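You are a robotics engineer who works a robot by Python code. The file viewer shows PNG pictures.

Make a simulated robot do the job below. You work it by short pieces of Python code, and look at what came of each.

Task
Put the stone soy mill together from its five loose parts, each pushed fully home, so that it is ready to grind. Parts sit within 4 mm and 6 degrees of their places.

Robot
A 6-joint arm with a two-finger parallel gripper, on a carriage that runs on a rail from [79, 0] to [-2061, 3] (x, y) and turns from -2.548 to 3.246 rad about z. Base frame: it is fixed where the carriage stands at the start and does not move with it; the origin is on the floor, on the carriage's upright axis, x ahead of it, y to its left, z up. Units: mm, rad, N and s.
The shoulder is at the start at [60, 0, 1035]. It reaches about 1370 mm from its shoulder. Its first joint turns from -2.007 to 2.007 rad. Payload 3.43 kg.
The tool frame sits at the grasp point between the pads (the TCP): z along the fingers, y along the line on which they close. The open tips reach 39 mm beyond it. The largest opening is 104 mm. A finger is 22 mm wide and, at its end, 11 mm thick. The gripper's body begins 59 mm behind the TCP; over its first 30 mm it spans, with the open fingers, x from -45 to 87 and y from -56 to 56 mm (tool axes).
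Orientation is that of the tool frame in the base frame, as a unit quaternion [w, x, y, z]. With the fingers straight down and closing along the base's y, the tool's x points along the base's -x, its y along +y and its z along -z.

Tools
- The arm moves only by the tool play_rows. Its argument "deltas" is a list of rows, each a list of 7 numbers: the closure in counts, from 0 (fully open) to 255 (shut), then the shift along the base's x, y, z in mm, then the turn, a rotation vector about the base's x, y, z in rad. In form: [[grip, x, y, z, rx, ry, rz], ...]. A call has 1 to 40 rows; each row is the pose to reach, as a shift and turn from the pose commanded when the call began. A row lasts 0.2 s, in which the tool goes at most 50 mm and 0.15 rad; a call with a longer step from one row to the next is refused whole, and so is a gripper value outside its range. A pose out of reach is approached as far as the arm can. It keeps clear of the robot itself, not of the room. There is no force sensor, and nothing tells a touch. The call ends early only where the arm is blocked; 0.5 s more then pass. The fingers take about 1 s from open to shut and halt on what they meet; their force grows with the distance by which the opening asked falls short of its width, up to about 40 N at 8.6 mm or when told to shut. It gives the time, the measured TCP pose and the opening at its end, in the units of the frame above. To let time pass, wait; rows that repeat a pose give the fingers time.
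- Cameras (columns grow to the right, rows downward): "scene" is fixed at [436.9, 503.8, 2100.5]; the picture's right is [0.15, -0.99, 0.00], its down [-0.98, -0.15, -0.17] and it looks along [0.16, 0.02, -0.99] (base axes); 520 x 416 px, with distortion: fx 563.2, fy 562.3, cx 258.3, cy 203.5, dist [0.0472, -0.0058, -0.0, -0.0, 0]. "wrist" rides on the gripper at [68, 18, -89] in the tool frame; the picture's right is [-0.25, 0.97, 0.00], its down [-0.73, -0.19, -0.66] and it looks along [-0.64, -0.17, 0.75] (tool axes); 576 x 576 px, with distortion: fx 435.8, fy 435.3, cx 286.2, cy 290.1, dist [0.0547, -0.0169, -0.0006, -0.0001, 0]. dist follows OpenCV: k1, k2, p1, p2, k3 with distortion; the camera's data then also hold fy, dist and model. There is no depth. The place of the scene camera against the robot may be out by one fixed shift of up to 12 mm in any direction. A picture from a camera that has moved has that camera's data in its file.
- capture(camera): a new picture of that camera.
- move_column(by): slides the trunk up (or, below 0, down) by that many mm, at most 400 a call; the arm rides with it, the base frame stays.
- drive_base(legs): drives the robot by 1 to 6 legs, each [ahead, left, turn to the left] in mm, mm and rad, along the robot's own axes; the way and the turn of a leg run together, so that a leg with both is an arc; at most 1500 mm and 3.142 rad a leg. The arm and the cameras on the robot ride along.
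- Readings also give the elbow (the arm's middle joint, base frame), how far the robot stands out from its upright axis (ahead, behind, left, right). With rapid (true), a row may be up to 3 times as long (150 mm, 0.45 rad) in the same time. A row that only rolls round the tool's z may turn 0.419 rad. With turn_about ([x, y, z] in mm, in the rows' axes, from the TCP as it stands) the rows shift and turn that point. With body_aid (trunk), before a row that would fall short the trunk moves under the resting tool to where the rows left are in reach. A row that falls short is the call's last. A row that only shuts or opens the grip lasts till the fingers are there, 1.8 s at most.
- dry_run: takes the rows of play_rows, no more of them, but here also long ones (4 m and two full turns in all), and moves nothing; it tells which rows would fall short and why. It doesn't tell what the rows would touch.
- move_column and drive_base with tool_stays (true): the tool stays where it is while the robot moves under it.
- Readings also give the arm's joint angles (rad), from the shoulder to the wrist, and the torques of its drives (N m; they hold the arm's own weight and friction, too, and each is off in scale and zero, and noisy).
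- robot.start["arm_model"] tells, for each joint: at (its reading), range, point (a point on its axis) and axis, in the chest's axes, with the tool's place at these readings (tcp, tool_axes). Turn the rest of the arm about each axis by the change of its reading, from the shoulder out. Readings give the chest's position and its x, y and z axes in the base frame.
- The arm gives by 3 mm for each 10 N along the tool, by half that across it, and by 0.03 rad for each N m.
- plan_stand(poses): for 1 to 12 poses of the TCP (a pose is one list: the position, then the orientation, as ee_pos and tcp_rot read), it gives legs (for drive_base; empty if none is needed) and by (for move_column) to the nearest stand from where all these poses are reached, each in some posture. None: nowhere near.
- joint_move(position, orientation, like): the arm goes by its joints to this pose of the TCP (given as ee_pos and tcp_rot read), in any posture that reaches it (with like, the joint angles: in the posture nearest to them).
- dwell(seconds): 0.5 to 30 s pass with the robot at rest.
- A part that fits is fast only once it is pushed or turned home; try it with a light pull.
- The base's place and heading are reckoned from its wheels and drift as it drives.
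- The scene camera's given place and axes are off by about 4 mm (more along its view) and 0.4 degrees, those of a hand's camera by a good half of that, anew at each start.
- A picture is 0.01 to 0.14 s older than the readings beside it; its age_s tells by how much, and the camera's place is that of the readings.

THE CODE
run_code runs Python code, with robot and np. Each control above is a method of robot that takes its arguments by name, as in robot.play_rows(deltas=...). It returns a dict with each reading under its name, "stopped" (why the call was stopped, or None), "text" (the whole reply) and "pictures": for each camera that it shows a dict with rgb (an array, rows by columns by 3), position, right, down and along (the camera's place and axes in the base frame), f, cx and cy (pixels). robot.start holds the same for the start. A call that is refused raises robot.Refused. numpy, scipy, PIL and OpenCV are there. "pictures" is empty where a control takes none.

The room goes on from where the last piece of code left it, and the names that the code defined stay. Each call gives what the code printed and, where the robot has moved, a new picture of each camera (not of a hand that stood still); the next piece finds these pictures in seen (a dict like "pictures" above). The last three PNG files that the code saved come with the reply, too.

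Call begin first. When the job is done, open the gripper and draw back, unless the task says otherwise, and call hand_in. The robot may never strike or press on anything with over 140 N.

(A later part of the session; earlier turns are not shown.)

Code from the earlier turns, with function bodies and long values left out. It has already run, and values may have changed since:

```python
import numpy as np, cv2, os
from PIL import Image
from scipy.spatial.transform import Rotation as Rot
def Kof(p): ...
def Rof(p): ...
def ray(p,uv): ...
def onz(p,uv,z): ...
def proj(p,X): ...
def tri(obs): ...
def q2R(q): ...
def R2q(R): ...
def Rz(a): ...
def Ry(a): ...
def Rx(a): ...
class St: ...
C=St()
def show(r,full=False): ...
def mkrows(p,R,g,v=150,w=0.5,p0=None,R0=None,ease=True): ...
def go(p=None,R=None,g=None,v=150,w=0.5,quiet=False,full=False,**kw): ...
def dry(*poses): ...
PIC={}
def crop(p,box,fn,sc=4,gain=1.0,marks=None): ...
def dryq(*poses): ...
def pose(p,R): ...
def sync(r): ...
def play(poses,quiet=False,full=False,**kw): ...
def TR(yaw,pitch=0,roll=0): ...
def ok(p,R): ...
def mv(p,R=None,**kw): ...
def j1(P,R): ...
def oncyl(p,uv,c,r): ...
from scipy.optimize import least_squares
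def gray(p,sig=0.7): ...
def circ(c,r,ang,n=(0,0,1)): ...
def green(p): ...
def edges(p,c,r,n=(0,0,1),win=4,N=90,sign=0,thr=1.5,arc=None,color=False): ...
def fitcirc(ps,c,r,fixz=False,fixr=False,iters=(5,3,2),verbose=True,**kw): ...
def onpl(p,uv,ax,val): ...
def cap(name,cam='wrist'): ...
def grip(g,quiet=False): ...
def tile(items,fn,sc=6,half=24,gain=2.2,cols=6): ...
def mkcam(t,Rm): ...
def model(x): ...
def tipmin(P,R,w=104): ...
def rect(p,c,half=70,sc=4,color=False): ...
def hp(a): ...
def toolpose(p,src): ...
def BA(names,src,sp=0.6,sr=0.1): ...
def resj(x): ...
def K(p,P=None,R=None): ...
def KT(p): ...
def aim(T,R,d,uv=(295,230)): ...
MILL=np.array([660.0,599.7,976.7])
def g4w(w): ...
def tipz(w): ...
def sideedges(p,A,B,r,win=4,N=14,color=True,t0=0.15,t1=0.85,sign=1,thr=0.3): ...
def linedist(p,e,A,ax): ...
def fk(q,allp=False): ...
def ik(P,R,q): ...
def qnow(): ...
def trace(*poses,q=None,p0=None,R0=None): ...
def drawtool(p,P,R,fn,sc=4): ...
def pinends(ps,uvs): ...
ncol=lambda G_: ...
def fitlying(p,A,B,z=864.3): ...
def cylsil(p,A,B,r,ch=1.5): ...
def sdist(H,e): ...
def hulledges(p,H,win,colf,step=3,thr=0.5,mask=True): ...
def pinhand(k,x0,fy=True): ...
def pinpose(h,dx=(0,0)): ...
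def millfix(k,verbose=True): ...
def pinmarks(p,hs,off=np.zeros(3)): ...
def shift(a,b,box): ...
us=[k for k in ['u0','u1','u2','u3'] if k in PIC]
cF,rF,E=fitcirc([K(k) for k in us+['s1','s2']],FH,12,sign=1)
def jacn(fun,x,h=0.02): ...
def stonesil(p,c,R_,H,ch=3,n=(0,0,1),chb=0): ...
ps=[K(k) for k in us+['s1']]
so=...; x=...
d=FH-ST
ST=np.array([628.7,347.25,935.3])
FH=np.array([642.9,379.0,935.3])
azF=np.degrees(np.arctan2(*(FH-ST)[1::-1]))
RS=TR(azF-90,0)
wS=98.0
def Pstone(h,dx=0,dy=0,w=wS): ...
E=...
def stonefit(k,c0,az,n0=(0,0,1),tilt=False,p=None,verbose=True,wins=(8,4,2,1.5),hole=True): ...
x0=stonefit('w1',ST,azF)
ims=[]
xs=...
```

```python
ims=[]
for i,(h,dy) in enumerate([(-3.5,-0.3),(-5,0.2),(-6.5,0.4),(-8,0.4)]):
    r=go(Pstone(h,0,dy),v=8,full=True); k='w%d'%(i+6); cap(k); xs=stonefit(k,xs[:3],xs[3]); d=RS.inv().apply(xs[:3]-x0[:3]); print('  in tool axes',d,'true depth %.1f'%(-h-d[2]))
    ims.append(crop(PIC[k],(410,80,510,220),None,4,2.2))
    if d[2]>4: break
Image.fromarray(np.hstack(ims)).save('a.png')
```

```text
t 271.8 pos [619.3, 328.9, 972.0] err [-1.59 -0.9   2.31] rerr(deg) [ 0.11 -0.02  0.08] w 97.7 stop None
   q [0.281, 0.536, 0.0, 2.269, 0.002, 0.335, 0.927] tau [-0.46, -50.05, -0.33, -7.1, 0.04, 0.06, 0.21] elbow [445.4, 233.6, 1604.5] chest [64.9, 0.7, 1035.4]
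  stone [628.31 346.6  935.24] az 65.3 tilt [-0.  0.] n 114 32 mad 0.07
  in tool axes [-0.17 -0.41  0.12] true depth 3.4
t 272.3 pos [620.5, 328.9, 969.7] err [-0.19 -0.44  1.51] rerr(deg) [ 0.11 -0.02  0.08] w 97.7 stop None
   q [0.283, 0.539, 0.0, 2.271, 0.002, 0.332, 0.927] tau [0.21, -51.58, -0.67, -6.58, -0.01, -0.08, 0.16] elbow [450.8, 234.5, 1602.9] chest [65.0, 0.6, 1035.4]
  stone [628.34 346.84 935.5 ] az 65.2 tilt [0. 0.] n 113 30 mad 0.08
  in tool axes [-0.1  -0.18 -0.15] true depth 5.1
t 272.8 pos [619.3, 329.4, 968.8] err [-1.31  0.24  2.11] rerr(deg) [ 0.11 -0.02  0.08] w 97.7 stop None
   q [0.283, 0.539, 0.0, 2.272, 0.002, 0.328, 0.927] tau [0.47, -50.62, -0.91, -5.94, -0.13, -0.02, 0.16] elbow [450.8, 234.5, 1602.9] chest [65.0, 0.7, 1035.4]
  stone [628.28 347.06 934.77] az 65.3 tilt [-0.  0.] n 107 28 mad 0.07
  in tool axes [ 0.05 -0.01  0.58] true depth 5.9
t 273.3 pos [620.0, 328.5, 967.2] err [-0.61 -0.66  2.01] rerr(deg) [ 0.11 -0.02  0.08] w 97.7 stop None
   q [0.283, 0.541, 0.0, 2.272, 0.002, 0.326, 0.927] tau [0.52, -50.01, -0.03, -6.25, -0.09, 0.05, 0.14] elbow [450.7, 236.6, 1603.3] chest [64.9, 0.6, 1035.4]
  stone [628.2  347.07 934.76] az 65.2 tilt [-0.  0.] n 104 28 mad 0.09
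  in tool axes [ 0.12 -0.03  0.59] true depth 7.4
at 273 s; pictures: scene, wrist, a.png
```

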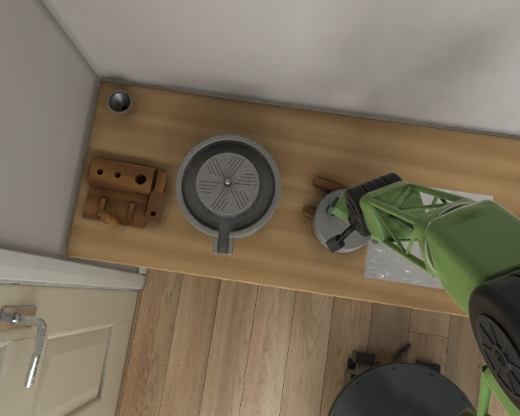

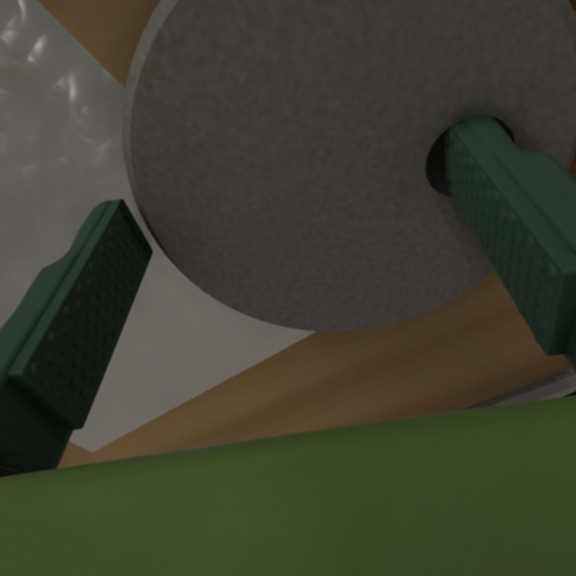

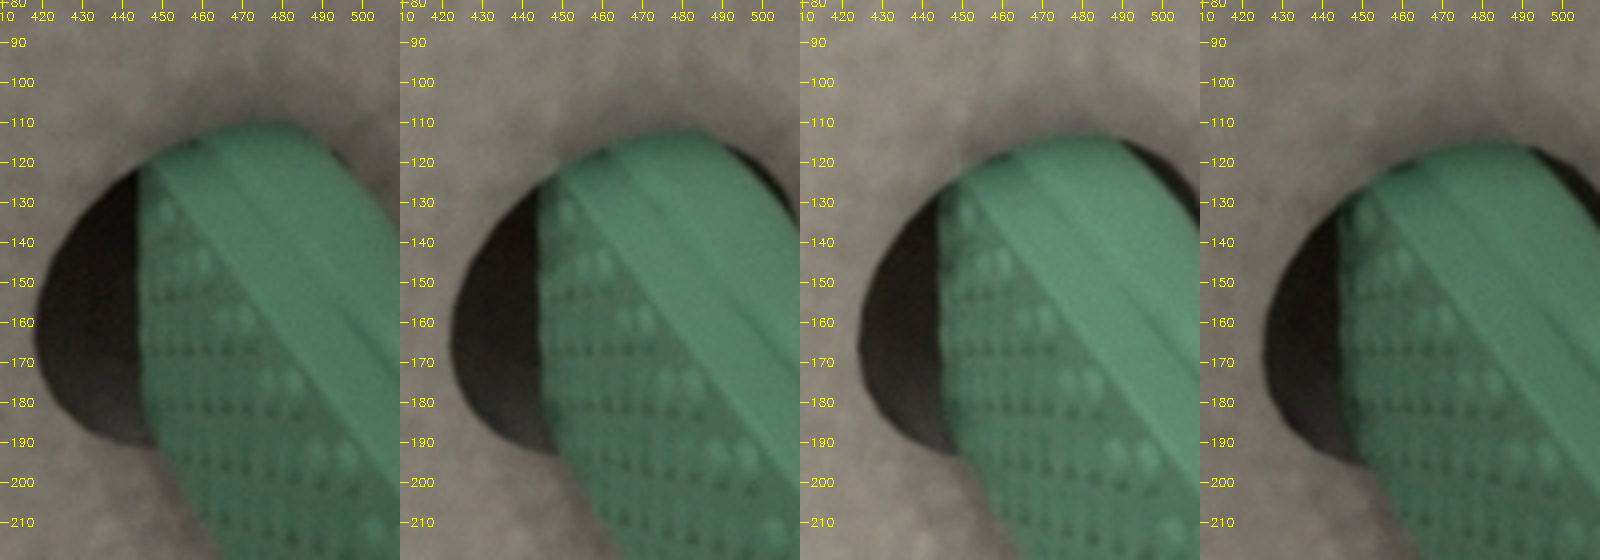

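```python
ims=[]
for i,(h,dy) in enumerate([(-11,0.3),(-14,0.3),(-17,0.3),(-20,0.3)]):
    r=go(Pstone(h,0,dy),v=8,full=True); k='w%d'%(i+10); cap(k); xs=stonefit(k,xs[:3],xs[3]); d=RS.inv().apply(xs[:3]-x0[:3]); print('  in tool axes',d,'true depth %.1f'%(-h-d[2]))
    if d[2]>3: break
```

```text
t 274.1 pos [619.9, 329.4, 963.7] err [-0.75  0.15  1.51] rerr(deg) [ 0.11 -0.02  0.08] w 97.7 stop None
   q [0.283, 0.548, 0.0, 2.274, 0.002, 0.318, 0.927] tau [-0.19, -51.48, -0.37, -6.72, -0.13, 0.08, 0.22] elbow [450.5, 236.5, 1598.9] chest [65.0, 0.7, 1035.4]
  stone [628.3  347.27 935.02] az 65.1 tilt [0. 0.] n 96 31 mad 0.08
  in tool axes [0.11 0.19 0.33] true depth 10.7
t 274.8 pos [620.8, 329.2, 962.3] err [ 0.15 -0.05  3.11] rerr(deg) [ 0.11 -0.02  0.08] w 97.7 stop None
   q [0.283, 0.552, 0.0, 2.276, 0.002, 0.312, 0.927] tau [0.91, -51.19, -0.29, -6.2, 0.02, -0.09, 0.18] elbow [458.2, 239.6, 1598.3] chest [65.0, 0.7, 1035.4]
  stone [628.09 347.16 934.51] az 65.1 tilt [-0.  0.] n 88 35 mad 0.07
  in tool axes [0.26 0.01 0.85] true depth 13.2
t 275.5 pos [619.8, 329.0, 957.8] err [-0.85 -0.25  1.61] rerr(deg) [ 0.11 -0.02  0.08] w 97.7 stop None
   q [0.283, 0.557, 0.0, 2.278, 0.002, 0.305, 0.927] tau [0.26, -52.28, -0.66, -6.51, -0.08, -0.09, 0.16] elbow [459.7, 240.3, 1596.6] chest [65.0, 0.7, 1035.4]
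  stone [628.29 347.29 935.01] az 65.1 tilt [0. 0.] n 89 34 mad 0.07
  in tool axes [0.13 0.21 0.34] true depth 16.7
t 276.2 pos [619.0, 328.8, 954.7] err [-1.65 -0.45  1.51] rerr(deg) [ 0.11 -0.02  0.08] w 97.7 stop None
   q [0.283, 0.56, 0.0, 2.279, 0.002, 0.302, 0.927] tau [1.34, -52.02, -0.27, -6.08, -0.08, -0.12, 0.26] elbow [462.7, 243.5, 1596.3] chest [65.0, 0.7, 1035.4]
  stone [628.27 347.25 934.7 ] az 65.2 tilt [ 0. -0.] n 88 35 mad 0.08
  in tool axes [0.13 0.16 0.65] true depth 19.3
at 276 s; pictures: scene, wrist
```

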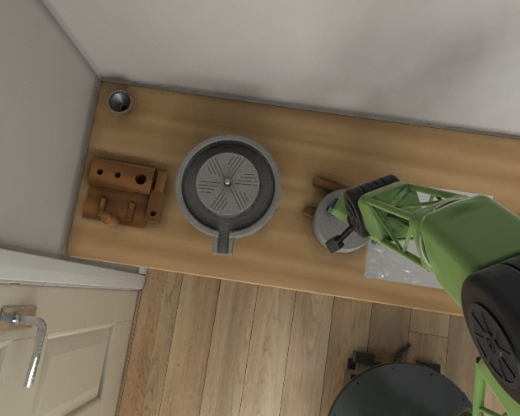

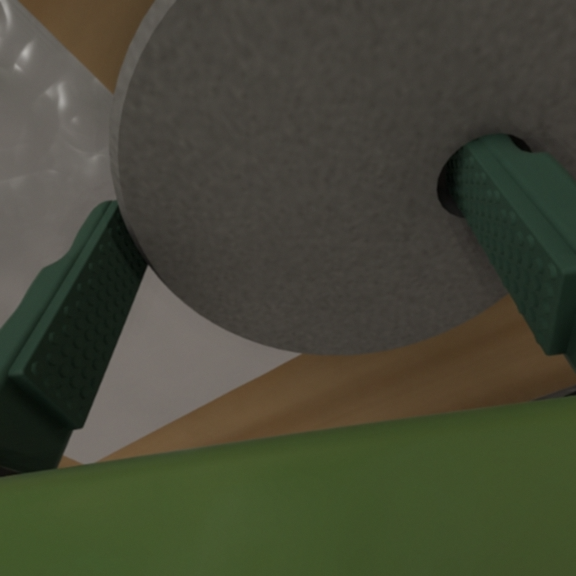

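```python
go(Pstone(-23.5,0,0.3),v=8,full=True); P_=C.p.copy(); ey=RS.apply([0,1,0])
play([(P_+0.9*ey,RS,g4w(94.5)),(P_+1.6*ey,RS,g4w(92)),(P_+1.8*ey,RS,g4w(88)),(P_+1.8*ey,RS,g4w(80))]+[(P_+1.8*ey,RS,255)]*3,full=True)
cap('x0'); xs=stonefit('x0',xs[:3],xs[3],tilt=True); PG_=C.p.copy()
def inhand(k,x): p=PIC[k]; return p['cR'].inv().apply(x[:3]-p['cp'])
h0=inhand('x0',xs); print('in hand',h0)
for i,dz in enumerate([4,8,12]):
    go(PG_+[0,0,dz],v=10,full=True); k='x%d'%(i+1); cap(k); xs=stonefit(k,C.p+RS.apply(h0),xs[3],tilt=True); print('in hand',inhand(k,xs))
```

```text
t 277.1 pos [619.1, 329.4, 951.4] err [-1.55  0.15  1.71] rerr(deg) [ 0.11 -0.02  0.08] w 97.7 stop None
   q [0.283, 0.567, 0.0, 2.281, 0.003, 0.291, 0.925] tau [0.32, -51.97, -0.09, -6.73, -0.17, 0.23, 0.29] elbow [465.6, 243.1, 1591.7] chest [65.0, 0.7, 1035.4]
t 278.9 pos [619.6, 332.1, 950.5] err [-1.78  1.21  0.81] rerr(deg) [-0.05 -0.22 -0.14] w 94.1 stop None
   q [0.279, 0.567, 0.0, 2.281, -0.007, 0.288, 0.942] tau [-1.94, -51.52, -0.19, -6.6, 0.25, -0.22, 0.09] elbow [462.1, 243.9, 1592.1] chest [65.0, 0.5, 1035.4]
  stone [628.13 347.48 936.02] az 65.4 tilt [ 0.07 -0.24] n 97 34 mad 0.06
in hand [ 0.62 17.9  13.67]
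t 279.5 pos [619.8, 332.3, 950.7] err [-1.58  1.41 -2.99] rerr(deg) [-0.14 -0.09 -0.14] w 94.1 stop None
   q [0.279, 0.567, 0.0, 2.279, -0.007, 0.293, 0.941] tau [-1.64, -60.82, 0.1, -8.58, 0.45, -0.46, -0.19] elbow [462.1, 243.9, 1592.1] chest [65.3, 0.7, 1035.1]
  stone [628.14 347.5  940.02] az 65.4 tilt [ 0.07 -0.22] n 98 35 mad 0.06
in hand [ 0.62 17.92 13.67]
t 280.3 pos [620.9, 330.6, 952.7] err [-0.48 -0.29 -4.99] rerr(deg) [-0.45  0.1  -0.03] w 94.1 stop None
   q [0.278, 0.565, 0.0, 2.272, -0.023, 0.309, 0.956] tau [0.46, -64.58, -0.15, -9.7, 0.02, -0.26, 0.18] elbow [465.7, 245.4, 1592.9] chest [65.4, 0.9, 1035.3]
  stone [628.15 347.52 944.02] az 65.4 tilt [ 0.07 -0.2 ] n 97 33 mad 0.05
in hand [ 0.62 17.94 13.67]
t 281.4 pos [620.6, 330.5, 962.6] err [-0.78 -0.39  0.91] rerr(deg) [-0.11  0.02  0.2 ] w 94.1 stop None
   q [0.281, 0.55, 0.0, 2.271, 0.003, 0.323, 0.925] tau [-0.81, -66.31, -0.51, -10.33, -0.43, -0.21, 0.58] elbow [458.4, 237.9, 1597.5] chest [65.1, 1.3, 1034.8]
  stone [628.17 347.49 948.04] az 65.5 tilt [ 0.15 -0.17] n 94 34 mad 0.05
in hand [ 0.58 17.92 13.65]
at 281 s; pictures: scene, wrist
```

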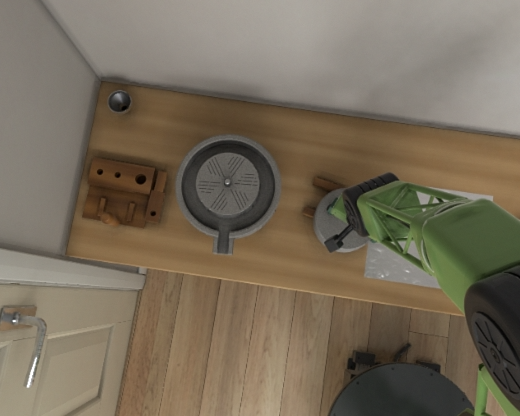

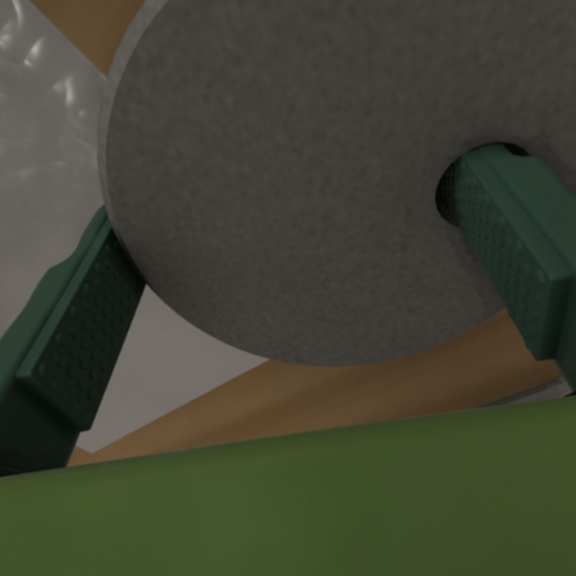

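```python
robot.dwell(seconds=2.0); cap('x4'); xs=stonefit('x4',C.p+RS.apply(h0),xs[3],tilt=True); h1=inhand('x4',xs); print('in hand',h1)
assert np.linalg.norm(h1-h0)<0.6
HS=59.0
def Pst(h,dx=(0,0)): return MILL+[dx[0],dx[1],h+HS]-RS.apply(h1)
top=Pst(50); print(top); trace(([C.p[0],C.p[1],top[2]],RS),(top,RS),(Pst(0),RS)); dry(([C.p[0],C.p[1],top[2]],RS),(top,RS),(Pst(0),RS))
go([C.p[0],C.p[1],top[2]],v=60,full=True); cap('x5'); xs=stonefit('x5',C.p+RS.apply(h0),xs[3],tilt=True); print('in hand',inhand('x5',xs))
assert np.linalg.norm(inhand('x5',xs)-h0)<1
go(top,v=70,full=True); cap('x6'); xs=stonefit('x6',C.p+RS.apply(h0),xs[3],tilt=True); print('in hand',inhand('x6',xs))
```

```text
stone [628.15 347.5  948.03] az 65.5 tilt [ 0.12 -0.22] n 92 33 mad 0.06
in hand [ 0.6  17.92 13.66]
[ 653.23  583.09 1099.36]
end [0.28 0.36 2.17 0.   0.61 0.93] min|j5| 0.35 j1 range 0.28 0.28  
end [ 0.01  0.55  1.78 -0.    0.81  1.2 ] min|j5| 0.62 j1 range 0.01 0.26  
end [ 0.01  0.6   1.82 -0.    0.72  1.2 ] min|j5| 0.72 j1 range 0.01 0.01  
every row is in reach
t 286.3 pos [620.1, 330.6, 1100.9] err [-1.28 -0.29  1.54] rerr(deg) [ 0.02  0.11 -0.03] w 94.1 stop None
   q [0.281, 0.36, 0.0, 2.168, 0.0, 0.616, 0.93] tau [-0.13, -55.14, -0.34, -16.6, -0.1, -0.4, 0.22] elbow [359.0, 181.4, 1665.3] chest [64.8, 1.0, 1034.8]
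  stone [ 628.17  347.51 1085.69] az 65.4 tilt [ 0.08 -0.16] n 97 35 mad 0.04
in hand [ 0.59 17.94 13.67]
t 290.7 pos [653.9, 581.7, 1100.7] err [ 0.67 -1.39  1.34] rerr(deg) [ 0.02  0.11 -0.03] w 94.1 stop None
   q [0.012, 0.553, 0.0, 1.777, 0.0, 0.815, 1.201] tau [0.12, -74.48, -0.43, -19.87, 0.02, -0.54, 0.16] elbow [391.6, 322.0, 1599.4] chest [64.9, 1.2, 1034.8]
  stone [ 660.01  599.71 1085.68] az 65.5 tilt [ 0.14 -0.16] n 96 38 mad 0.04
in hand [ 0.59 17.93 13.67]
at 291 s; pictures: scene, wrist
```

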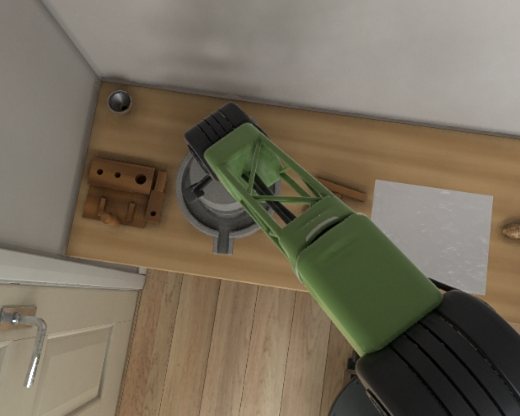

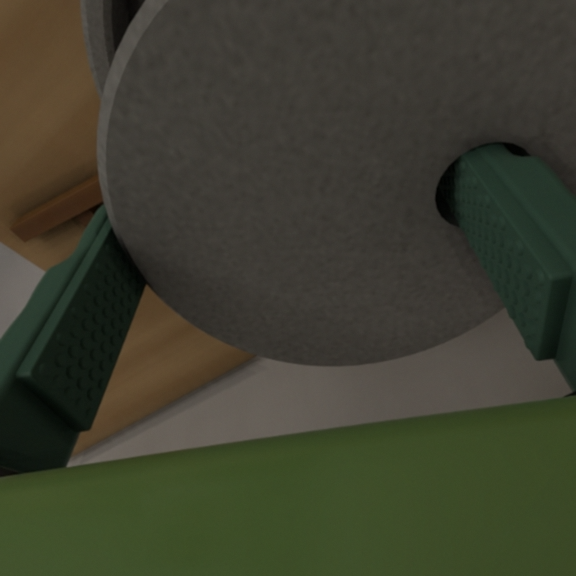

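```python
go(Pst(26),v=25,full=True)
for h in [22,19,16,13,10]:
    r=go(Pst(h),v=8,full=True)
    if r['ee_pos'][2]-C.p[2]>4 or r['joint torques'][1]>-70: print('contact at',h); break
cap('x7'); xs=stonefit('x7',C.p+RS.apply(h0),xs[3],tilt=True); print('in hand',inhand('x7',xs))
```

```text
t 292.0 pos [653.5, 583.7, 1076.7] err [0.27 0.61 1.34] rerr(deg) [ 0.02  0.11 -0.03] w 94.1 stop None
   q [0.01, 0.574, 0.0, 1.794, 0.0, 0.775, 1.201] tau [0.56, -74.35, -1.23, -19.7, 0.1, -0.49, 0.15] elbow [404.2, 335.7, 1589.7] chest [64.9, 1.3, 1034.7]
t 293.0 pos [652.9, 583.5, 1072.3] err [-0.33  0.41  0.94] rerr(deg) [-0.09  0.14 -0.03] w 94.1 stop None
   q [0.01, 0.579, 0.0, 1.798, 0.0, 0.768, 1.201] tau [0.72, -75.3, -0.45, -18.73, 0.01, -0.43, 0.11] elbow [402.3, 333.4, 1586.1] chest [64.8, 1.3, 1034.8]
t 294.5 pos [652.8, 584.0, 1068.8] err [-0.43  0.91  0.44] rerr(deg) [-0.09  0.14 -0.03] w 94.1 stop None
   q [0.01, 0.581, 0.0, 1.803, 0.0, 0.761, 1.201] tau [0.16, -75.45, -0.21, -18.93, -0.02, -0.32, 0.27] elbow [403.7, 338.1, 1583.5] chest [64.8, 1.3, 1034.8]
t 295.2 pos [653.0, 584.8, 1066.3] err [-0.23  1.71  0.94] rerr(deg) [-0.09  0.14 -0.03] w 94.1 stop None
   q [0.01, 0.585, 0.0, 1.803, 0.0, 0.757, 1.201] tau [0.53, -76.23, 0.37, -18.85, -0.02, -0.23, 0.11] elbow [404.2, 338.9, 1586.8] chest [65.0, 1.4, 1034.8]
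t 296.0 pos [652.6, 583.3, 1062.9] err [-0.63  0.21  0.54] rerr(deg) [ 0.02  0.11 -0.03] w 94.1 stop None
   q [0.01, 0.586, 0.0, 1.806, 0.0, 0.75, 1.201] tau [0.65, -75.94, -0.11, -18.54, 0.1, -0.47, 0.13] elbow [406.9, 340.3, 1582.6] chest [64.9, 1.3, 1034.8]
t 296.7 pos [652.1, 583.7, 1058.5] err [-1.13  0.61 -0.86] rerr(deg) [-0.09  0.14 -0.03] w 94.1 stop None
   q [0.01, 0.59, 0.0, 1.808, 0.0, 0.745, 1.201] tau [-0.43, -76.47, -0.28, -18.71, 0.05, -0.3, 0.14] elbow [408.0, 338.5, 1581.9] chest [65.0, 1.4, 1034.7]
  stone [ 660.01  599.72 1045.66] az 65.4 tilt [ 0.13 -0.17] n 96 36 mad 0.04
in hand [ 0.6  17.95 13.69]
at 297 s; pictures: scene, wrist
```

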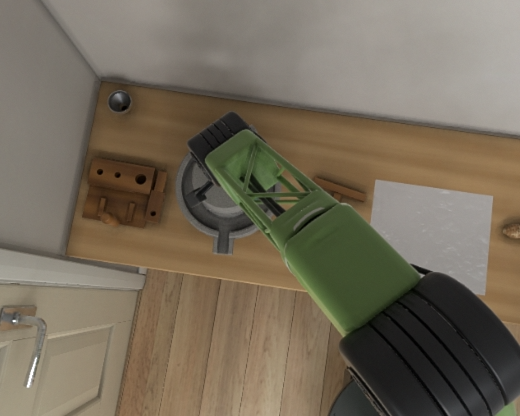

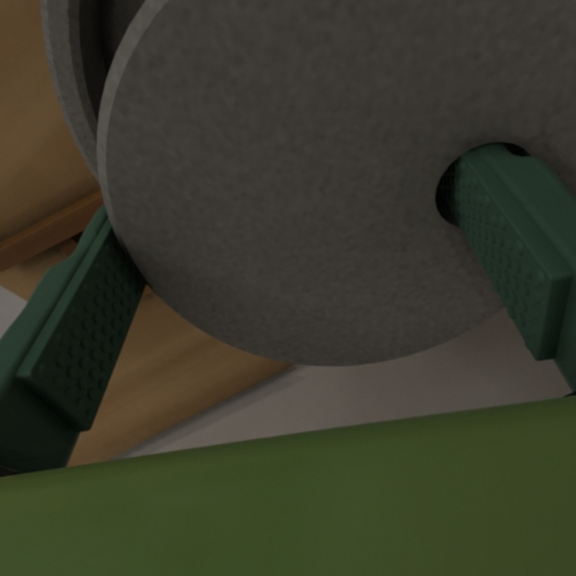

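```python
for h in [6,3,1,-1,-3,-5,-7]:
    r=go(Pst(h),v=8,full=True)
    if r['joint torques'][1]>-62: print('weight off at',h); break
cap('x8'); xs=stonefit('x8',C.p+RS.apply(h0),xs[3],tilt=True); print('in hand',inhand('x8',xs))
```

```text
t 297.8 pos [651.8, 583.3, 1056.5] err [-1.43  0.21  1.14] rerr(deg) [-0.09  0.14 -0.03] w 94.1 stop None
   q [0.01, 0.593, 0.0, 1.812, 0.0, 0.738, 1.201] tau [0.45, -76.15, -0.38, -18.34, 0.0, -0.33, 0.12] elbow [409.2, 341.0, 1581.2] chest [64.8, 1.3, 1034.8]
t 298.6 pos [652.8, 583.2, 1054.2] err [-0.43  0.11  1.84] rerr(deg) [-0.09  0.14 -0.03] w 94.1 stop None
   q [0.01, 0.597, 0.0, 1.812, 0.0, 0.735, 1.201] tau [0.47, -75.95, -0.53, -18.57, 0.04, -0.15, 0.26] elbow [410.0, 342.7, 1580.4] chest [65.0, 1.4, 1034.8]
t 299.2 pos [652.1, 583.2, 1052.0] err [-1.13  0.11  1.64] rerr(deg) [0.16 0.2  0.08] w 94.1 stop None
   q [0.01, 0.597, 0.0, 1.815, 0.005, 0.731, 1.196] tau [0.3, -72.94, 0.17, -17.68, -0.38, -0.33, 0.45] elbow [410.2, 346.8, 1576.4] chest [64.8, 1.2, 1034.9]
t 299.8 pos [651.5, 582.3, 1052.1] err [-1.73 -0.79  3.74] rerr(deg) [0.14 0.09 0.08] w 94.1 stop None
   q [0.01, 0.597, 0.0, 1.815, 0.002, 0.73, 1.197] tau [-0.49, -70.68, -0.29, -16.75, -0.43, 0.47, 0.21] elbow [408.6, 340.3, 1580.7] chest [64.7, 1.1, 1034.8]
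t 300.2 pos [651.4, 582.2, 1052.0] err [-1.83 -0.89  5.64] rerr(deg) [0.14 0.09 0.08] w 94.1 stop None
   q [0.012, 0.597, 0.0, 1.817, 0.003, 0.728, 1.196] tau [0.81, -64.78, -0.13, -13.85, -0.65, -0.05, 0.65] elbow [408.6, 340.3, 1580.7] chest [64.6, 1.0, 1034.9]
t 300.7 pos [651.2, 582.1, 1052.0] err [-2.03 -0.99  7.64] rerr(deg) [0.14 0.09 0.08] w 94.1 stop None
   q [0.01, 0.597, 0.0, 1.817, 0.002, 0.726, 1.197] tau [-0.97, -60.33, -0.85, -13.27, 0.49, -2.2, 0.21] elbow [408.6, 340.3, 1580.7] chest [65.4, 0.3, 1034.7]
weight off at -5
  stone [ 660.02  599.74 1030.64] az 65.4 tilt [0.07 0.01] n 98 37 mad 0.04
in hand [ 0.6  17.97 13.72]
at 301 s; pictures: scene, wrist
```

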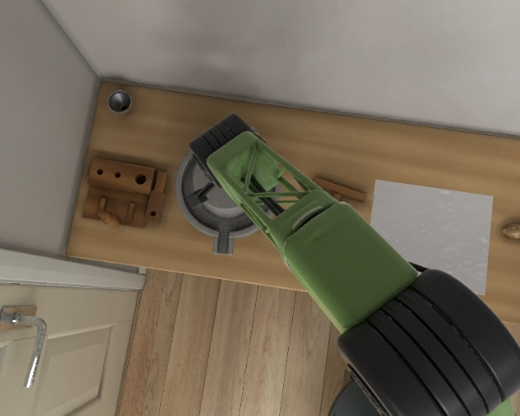

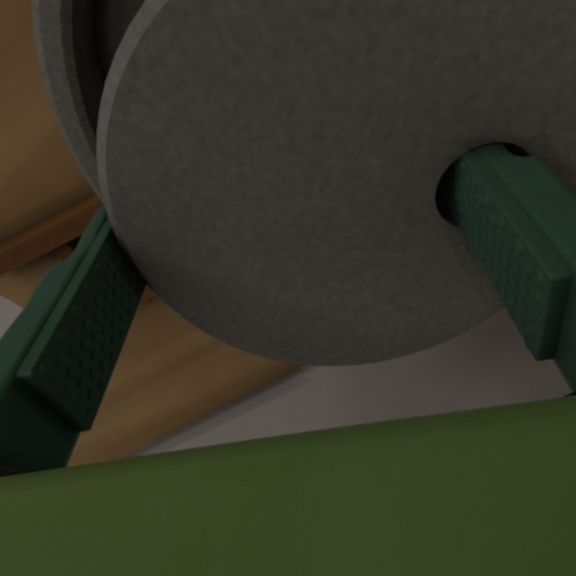

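```python
go(Pst(0,(-0.3,-0.3)),v=8,full=True); P_=C.p.copy()
play([(P_,RS,g4w(84)),(P_,RS,g4w(90)),(P_-0.3*ey,RS,g4w(94)),(P_-1.2*ey,RS,g4w(96)),(P_-2.0*ey,RS,g4w(98))]+[(P_-2.0*ey,RS,g4w(98))]*3,full=True)
cap('y0'); xs=stonefit('y0',MILL+[0,0,60],xs[3],tilt=True)
for i,dz in enumerate([6,15,30]):
    r=go(P_-2.0*ey+[0,0,dz],v=12,full=True); k='y%d'%(i+1); cap(k); xs=stonefit(k,MILL+[0,0,60],xs[3],tilt=True)
    if xs[2]>MILL[2]+63 or r['joint torques'][1]<-70: print('stone follows'); break
```

```text
t 301.8 pos [650.8, 582.0, 1052.0] err [-2.13 -0.79  2.64] rerr(deg) [ 0.22 -0.05 -0.03] w 94.1 stop None
   q [0.012, 0.595, 0.0, 1.82, 0.005, 0.723, 1.196] tau [-1.21, -69.28, -0.66, -18.17, -0.63, 0.07, 0.85] elbow [408.8, 340.0, 1579.2] chest [65.7, 0.6, 1034.4]
t 304.2 pos [650.9, 582.1, 1050.3] err [-1.21  1.13  0.94] rerr(deg) [-0.02 -0.11 -0.03] w 98.3 stop None
   q [0.01, 0.597, 0.0, 1.822, -0.003, 0.721, 1.203] tau [0.25, -59.29, -0.42, -11.36, 0.03, -0.05, 0.11] elbow [411.4, 346.1, 1580.3] chest [65.4, 0.4, 1034.5]
  stone [ 659.82  598.65 1037.28] az 65.4 tilt [0.16 0.16] n 100 28 mad 0.04
t 305.3 pos [650.5, 581.4, 1057.2] err [-1.61  0.43  1.84] rerr(deg) [-0.02 -0.11 -0.03] w 98.3 stop None
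   q [0.01, 0.592, 0.0, 1.819, -0.003, 0.731, 1.204] tau [0.18, -60.48, -0.77, -11.86, -0.03, 0.06, 0.09] elbow [407.0, 341.1, 1583.1] chest [65.4, 0.4, 1034.5]
  stone [ 660.    598.89 1037.36] az 65.5 tilt [0.22 0.2 ] n 98 34 mad 0.04
t 307.0 pos [650.7, 581.1, 1065.0] err [-1.41  0.13  0.64] rerr(deg) [-0.02 -0.11  0.08] w 98.3 stop None
   q [0.01, 0.581, 0.0, 1.812, -0.003, 0.747, 1.203] tau [0.16, -58.89, -0.01, -11.42, 0.0, 0.06, 0.14] elbow [406.9, 336.4, 1586.3] chest [65.4, 0.4, 1034.5]
  stone [ 659.78  599.03 1037.2 ] az 65.3 tilt [-0.    0.14] n 98 35 mad 0.04
t 308.8 pos [652.2, 581.1, 1080.0] err [0.09 0.13 0.64] rerr(deg) [-0.11  0.02 -0.03] w 98.3 stop None
   q [0.01, 0.569, 0.0, 1.799, -0.003, 0.773, 1.203] tau [0.42, -58.85, -0.93, -12.66, 0.02, 0.07, 0.25] elbow [401.9, 331.8, 1591.6] chest [65.5, 0.4, 1034.5]
  stone [ 659.21  598.87 1038.08] az 65.3 tilt [0.02 0.05] n 113 52 mad 0.05
at 309 s; pictures: scene, wrist
```

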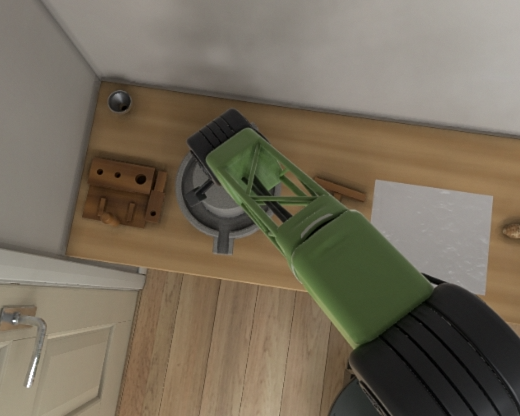

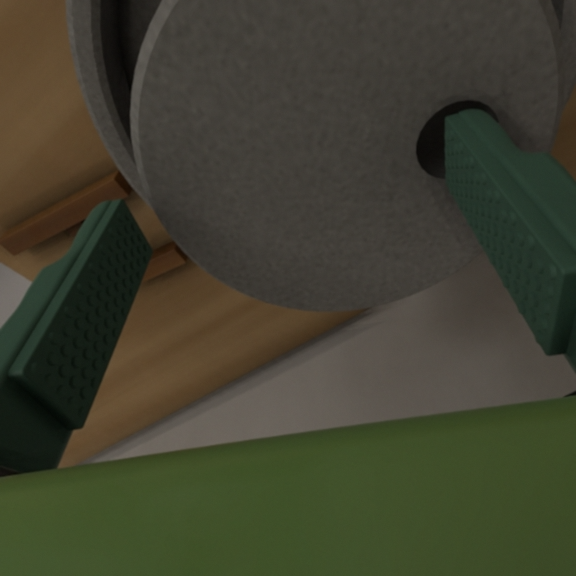

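```python
go(C.p+[0,0,45],g=0,v=60)
ST2=np.array([659.6,599.0,1037.3]); azM=65.4; eM=Rz(azM).apply([1,0,0]); MO=ST2-65*eM-[0,0,18]
mv([630,540,1125],TR(70,0))
for i,(yw,pt,d,uv) in enumerate([(72,0,190,(290,150)),(100,-28,190,(290,200)),(30,-25,200,(290,200))]):
    R=TR(yw,pt); P=aim(MO,R,d,uv); print(P,j1(P,R),tipmin(P,R)); 
    if i==2: mv([600,510,1120],TR(60,0))
    trace((P,R))
    tips=P+R.apply([[x,y,39] for x in(-11,11) for y in (-63,-52,52,63)]); clear=np.maximum(np.linalg.norm(tips[:,:2]-ST2[:2],axis=1)-65,tips[:,2]-ST2[2]).min(); print('clear',clear)
    if clear<10 or ok(P,R) is not True: print('skip'); continue
    mv(P,R,v=100); cap('z%d'%i)
zs=[k for k in ['z0','z1','z2'] if k in PIC]
tile([(PIC[k],proj(K(k),MO)) for k in zs],'a.png',sc=5,half=50,cols=3,gain=2.0)
```

```text
t 310.2 pos [651.4, 581.1, 1125.9] err [-0.71  0.13  1.54] rerr(deg) [-0.02 -0.11 -0.03] w 104.1 stop None
t 314.2 pos [628.6, 539.0, 1126.7] err [-1.4 -1.   1.7] rerr(deg) [0.09 0.07 0.05] w 104.1 stop None
[ 631.03  531.87 1107.18] (0.039, 772, array([ 631.03,  531.87, 1321.68])) 1068.1761322754849
end [ 0.04  0.49  1.89 -0.    0.76 -0.51] min|j5| 0.76 j1 range 0.04 0.04  
clear 30.876132275484906
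t 314.8 pos [629.6, 531.1, 1109.3] err [-1.43 -0.77  2.12] rerr(deg) [ 0.13 -0.19 -0.14] w 104.1 stop None
[ 639.36  480.39 1076.84] (0.239, 686, array([ 656.85,  381.22, 1266.23])) 1037.2406357889056
end [ 0.24  0.47  2.09  0.92  0.58 -1.98] min|j5| 0.54 j1 range 0.05 0.24  
clear 21.036618180631407
t 316.7 pos [639.1, 479.9, 1077.5] err [-0.26 -0.49  0.66] rerr(deg) [-0.07  0.02 -0.04] w 104.1 stop None
[ 574.14  511.68 1085.78] (-0.038, 625, array([ 495.63,  466.35, 1280.18])) 1045.7862205002675
t 318.9 pos [600.4, 509.8, 1120.6] err [ 0.4 -0.2  0.6] rerr(deg) [0.1  0.06 0.  ] w 104.1 stop None
end [-0.04  0.39  2.23 -0.89  0.16  1.16] min|j5| 0.16 j1 range -0.04 0.03  
clear 28.204037190766513
t 321.1 pos [573.8, 513.1, 1087.8] err [-0.34  1.42  2.02] rerr(deg) [-0.01  0.    0.03] w 104.1 stop None
at 321 s; pictures: scene, wrist, a.png
```

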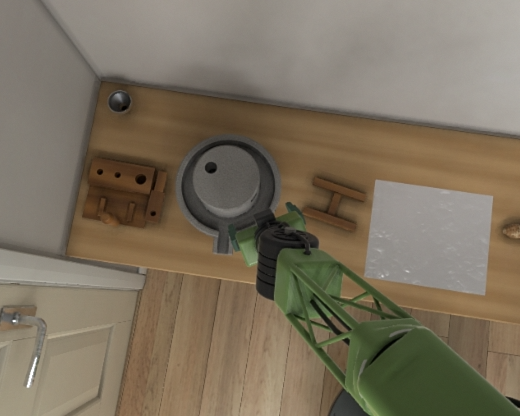

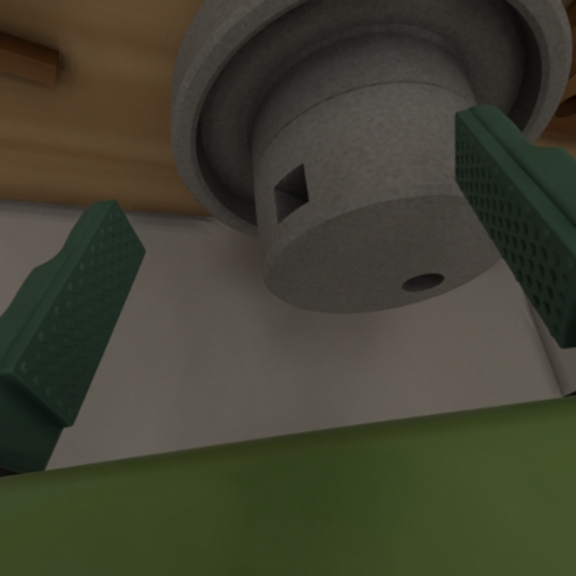

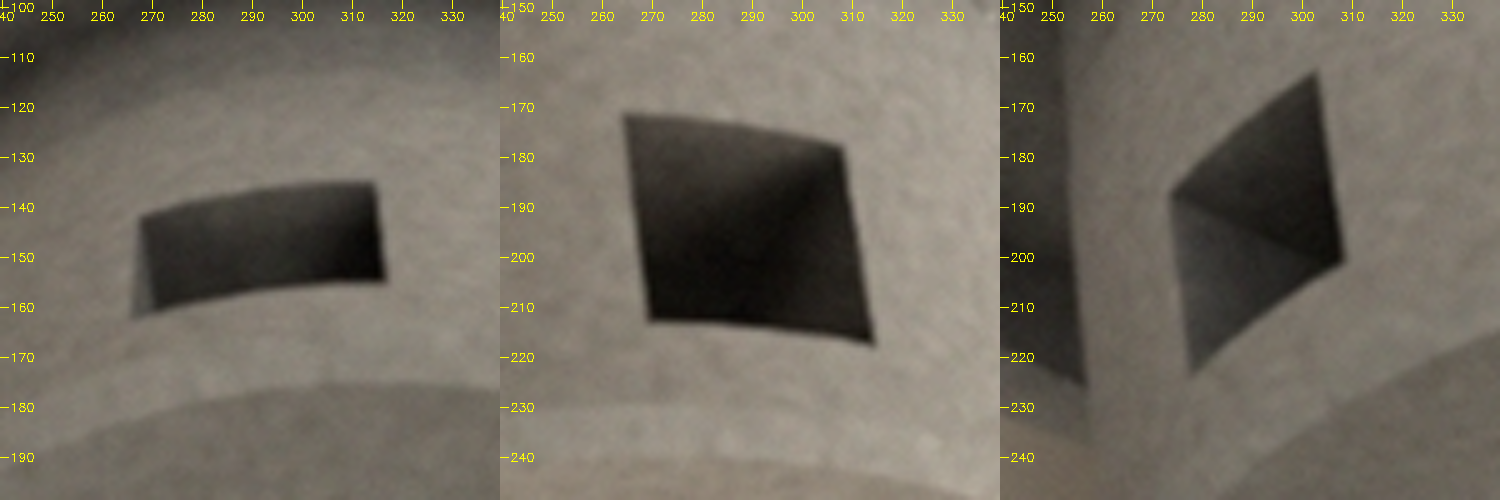

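```python
Z=[K(k) for k in zs]
MC={'BL':[(267.3,141.5),(264.2,171.2),(273.5,186.8)],'BR':[(314.6,134.5),(308.3,177.5),(303,162.3)],'TL':[(266.0,162.5),(269.0,213.0),(277.3,224.5)],'TR':[(316.8,155.2),(314.8,218.2),(308.8,201)]}
MX={}
for k,v in MC.items():
    X,res=tri(list(zip(Z,v))); MX[k]=X; print(k,X,Rz(-azM).apply(X-ST2),res)
cm=np.mean(list(MX.values()),0); print('centre',cm,'az',np.degrees(np.arctan2(*(ST2-cm)[1::-1])),'w',np.linalg.norm(MX['BL']-MX['BR']),np.linalg.norm(MX['TL']-MX['TR']),'h',MX['TL'][2]-MX['BL'][2],MX['TR'][2]-MX['BR'][2])
for k in zs: stonefit(k,ST2,azM,wins=(4,2,1.5))
mv([570,600,1130],TR(30,0)); CK=np.array([620,759,880.])
for i,(yw,pt,d,uv) in enumerate([(-3,0,250,(290,170)),(45,0,240,(280,160)),(100,0,250,(290,170))]):
    R=TR(yw,pt); P=aim(CK,R,d,uv); P[2]=max(P[2],1015); print(P,j1(P,R),tipmin(P,R))
    if i==0: mv([P[0],P[1],1130],R)
    if ok(P,R) is not True: print('skip'); continue
    mv(P,R); cap('ck%d'%i)
Image.fromarray(np.hstack([crop(PIC[k],(170,50,420,300),None,2,2.0) for k in ['ck0','ck1','ck2']])).save('a.png')
```

```text
BL [ 641.92  536.43 1005.48] [-64.25  -9.97 -31.82] [array([ 0.1, -0.6]), array([-0.3, -0.3]), array([0.5, 0.6])]
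BR [ 622.92  544.9  1005.81] [-64.46  10.83 -31.49] [array([ 0. , -0.7]), array([-0.3, -0. ]), array([0.5, 0.3])]
TL [ 642.04  536.21 1026.61] [-64.4  -10.17 -10.69] [array([-0.6, -0.8]), array([ 0. , -0.1]), array([0.8, 0.3])]
TR [ 623.07  544.8  1026.8 ] [-64.49  10.65 -10.5 ] [array([ 0.1, -0.8]), array([-0.3, -0.3]), array([0.6, 0.6])]
centre [ 632.49  540.58 1016.17] az 65.10440785313236 w 20.808423316576228 20.82242380699083 h 21.1320862530755 20.986136708901768
  stone [ 659.05  599.1  1037.24] az 65.4 tilt [-0.  0.] n 175 90 mad 0.17
  stone [ 658.42  598.44 1038.06] az 64.7 tilt [0. 0.] n 162 90 mad 0.39
  stone [ 658.28  598.22 1037.81] az 64.6 tilt [0. 0.] n 139 90 mad 0.25
t 322.8 pos [569.4, 600.1, 1131.8] err [-0.6  0.1  1.8] rerr(deg) [0.19 0.17 0.27] w 104.1 stop None
[ 580.03  767.87 1018.69] (-0.202, 888, array([ 580.03,  767.87, 1233.19])) 979.6902552139798
t 324.6 pos [579.2, 768.9, 1130.7] err [-0.83  1.03  0.7 ] rerr(deg) [ 0.12  0.11 -0.09] w 104.1 stop None
t 326.1 pos [579.6, 767.2, 1020.4] err [-0.43 -0.67  1.71] rerr(deg) [0.23 0.11 0.02] w 104.1 stop None
[ 591.68  744.4  1015.  ] (-0.176, 874, array([ 591.68,  744.4 , 1229.5 ])) 976.0
t 328.5 pos [591.7, 744.4, 1015.9] err [0.02 0.   0.9 ] rerr(deg) [0.27 0.24 0.03] w 104.1 stop None
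[ 620.34  718.06 1018.69] (-0.13, 871, array([ 620.34,  718.06, 1233.19])) 979.6902552139798
t 331.1 pos [620.5, 718.9, 1018.4] err [ 0.16  0.84 -0.29] rerr(deg) [0.13 0.34 0.07] w 104.1 stop None
at 331 s; pictures: scene, wrist, a.png
```

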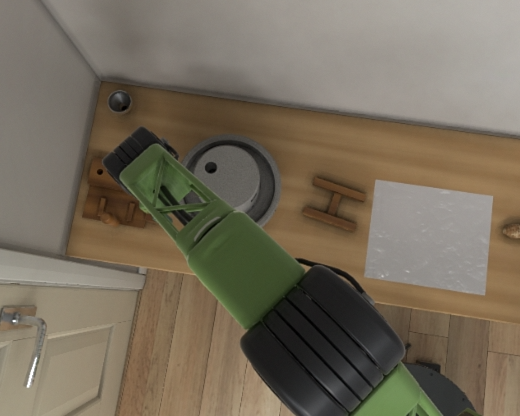

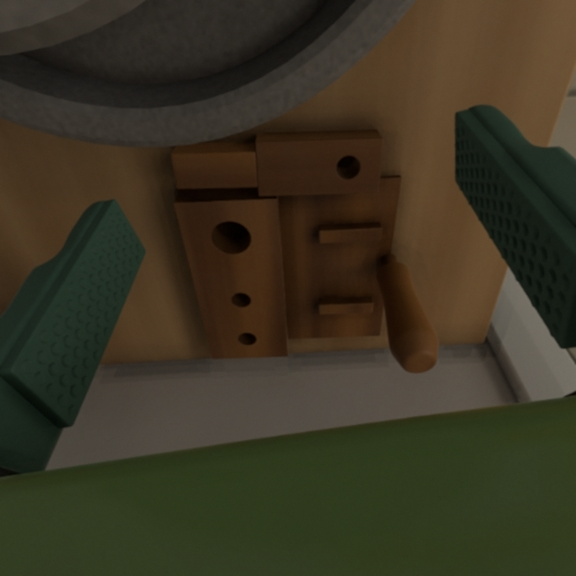

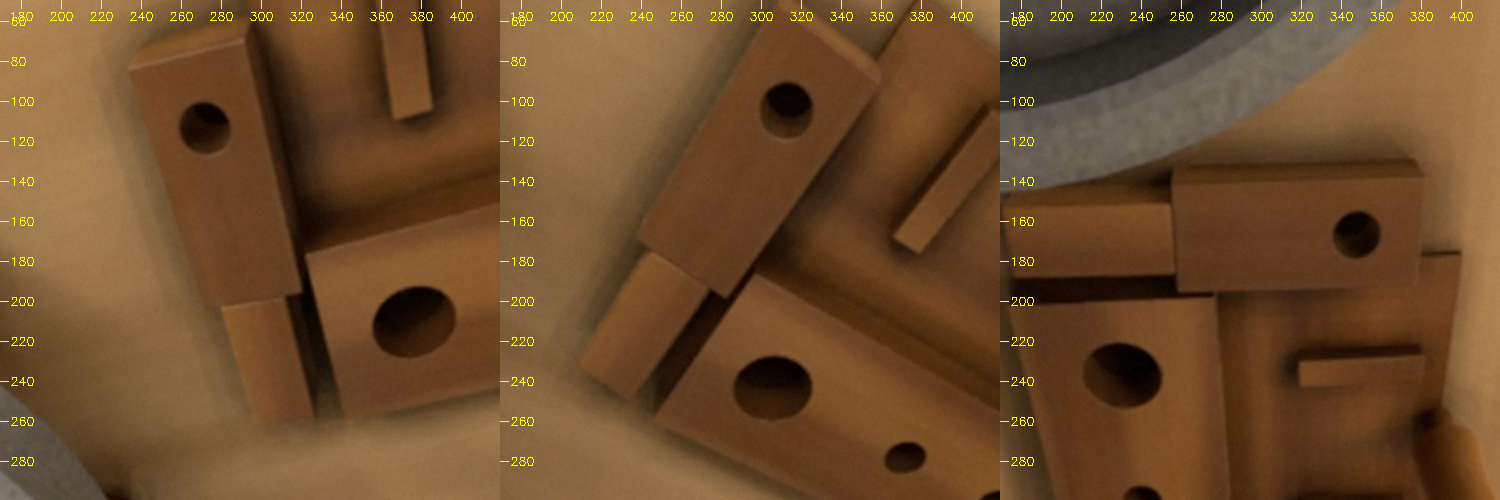

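```python
mv([600,740,1040],TR(45,0))
for i,(yw,pt,d,uv) in enumerate([(-60,0,250,(290,170)),(5,-25,260,(290,200))]):
    R=TR(yw,pt); P=aim(CK,R,d,uv); P[2]=max(P[2],1012); print(P,j1(P,R),tipmin(P,R))
    if i==1: mv([560,770,1030],TR(0,0))
    trace((P,R))
    if ok(P,R) is not True: print('skip',ok(P,R)); continue
    mv(P,R); cap('ck%d'%(i+3))
def show3(keys,X,half,sc,fn,gain=2.0,marks=None,cols=3):
    T=[]
    for k in keys:
        p=K(k); c=proj(p,X).astype(int); x=min(max(c[0],half),576-half); y=min(max(c[1],half),576-half)
        T.append(crop(p,(x-half,y-half,x+half,y+half),None,sc,gain,None if marks is None else proj(p,marks)))
    while len(T)%cols: T.append(T[0]*0)
    Image.fromarray(np.vstack([np.hstack(T[i:i+cols]) for i in range(0,len(T),cols)])).save(fn)
cks=[k for k in ['ck0','ck1','ck2','ck3','ck4','r2'] if k in PIC]
show3(cks,[590,760,872],55,5,'a.png',2.3); show3(cks,[660,757,872],55,5,'b.png',2.3)
```

```text
t 333.7 pos [598.6, 741.0, 1041.7] err [-1.4  1.   1.7] rerr(deg) [-0.04  0.11 -0.18] w 104.1 stop None
[ 605.68  797.35 1018.69] (-0.196, 925, array([ 605.68,  797.35, 1233.19])) 979.6902552139798
end [-0.2   0.78  1.48  0.    0.88  2.03] min|j5| 0.83 j1 range -0.2 -0.17  
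t 338.1 pos [604.3, 799.3, 1021.0] err [-1.38  1.95  2.31] rerr(deg) [ 0.16  0.04 -0.26] w 104.1 stop None
[ 506.73  760.73 1012.  ] (-0.37, 793, array([ 416.42,  752.83, 1206.4 ])) 972.0051954264229
t 341.0 pos [559.6, 769.1, 1030.4] err [-0.4 -0.9  0.4] rerr(deg) [ 0.11 -0.11  0.  ] w 104.1 stop None
end [-0.37  0.67  1.84 -0.78  0.56  1.73] min|j5| 0.56 j1 range -0.37 -0.23  
t 342.6 pos [506.9, 761.0, 1013.0] err [0.17 0.27 1.  ] rerr(deg) [-0.09  0.01  0.15] w 104.1 stop None
at 343 s; pictures: scene, wrist, a.png, b.png
```

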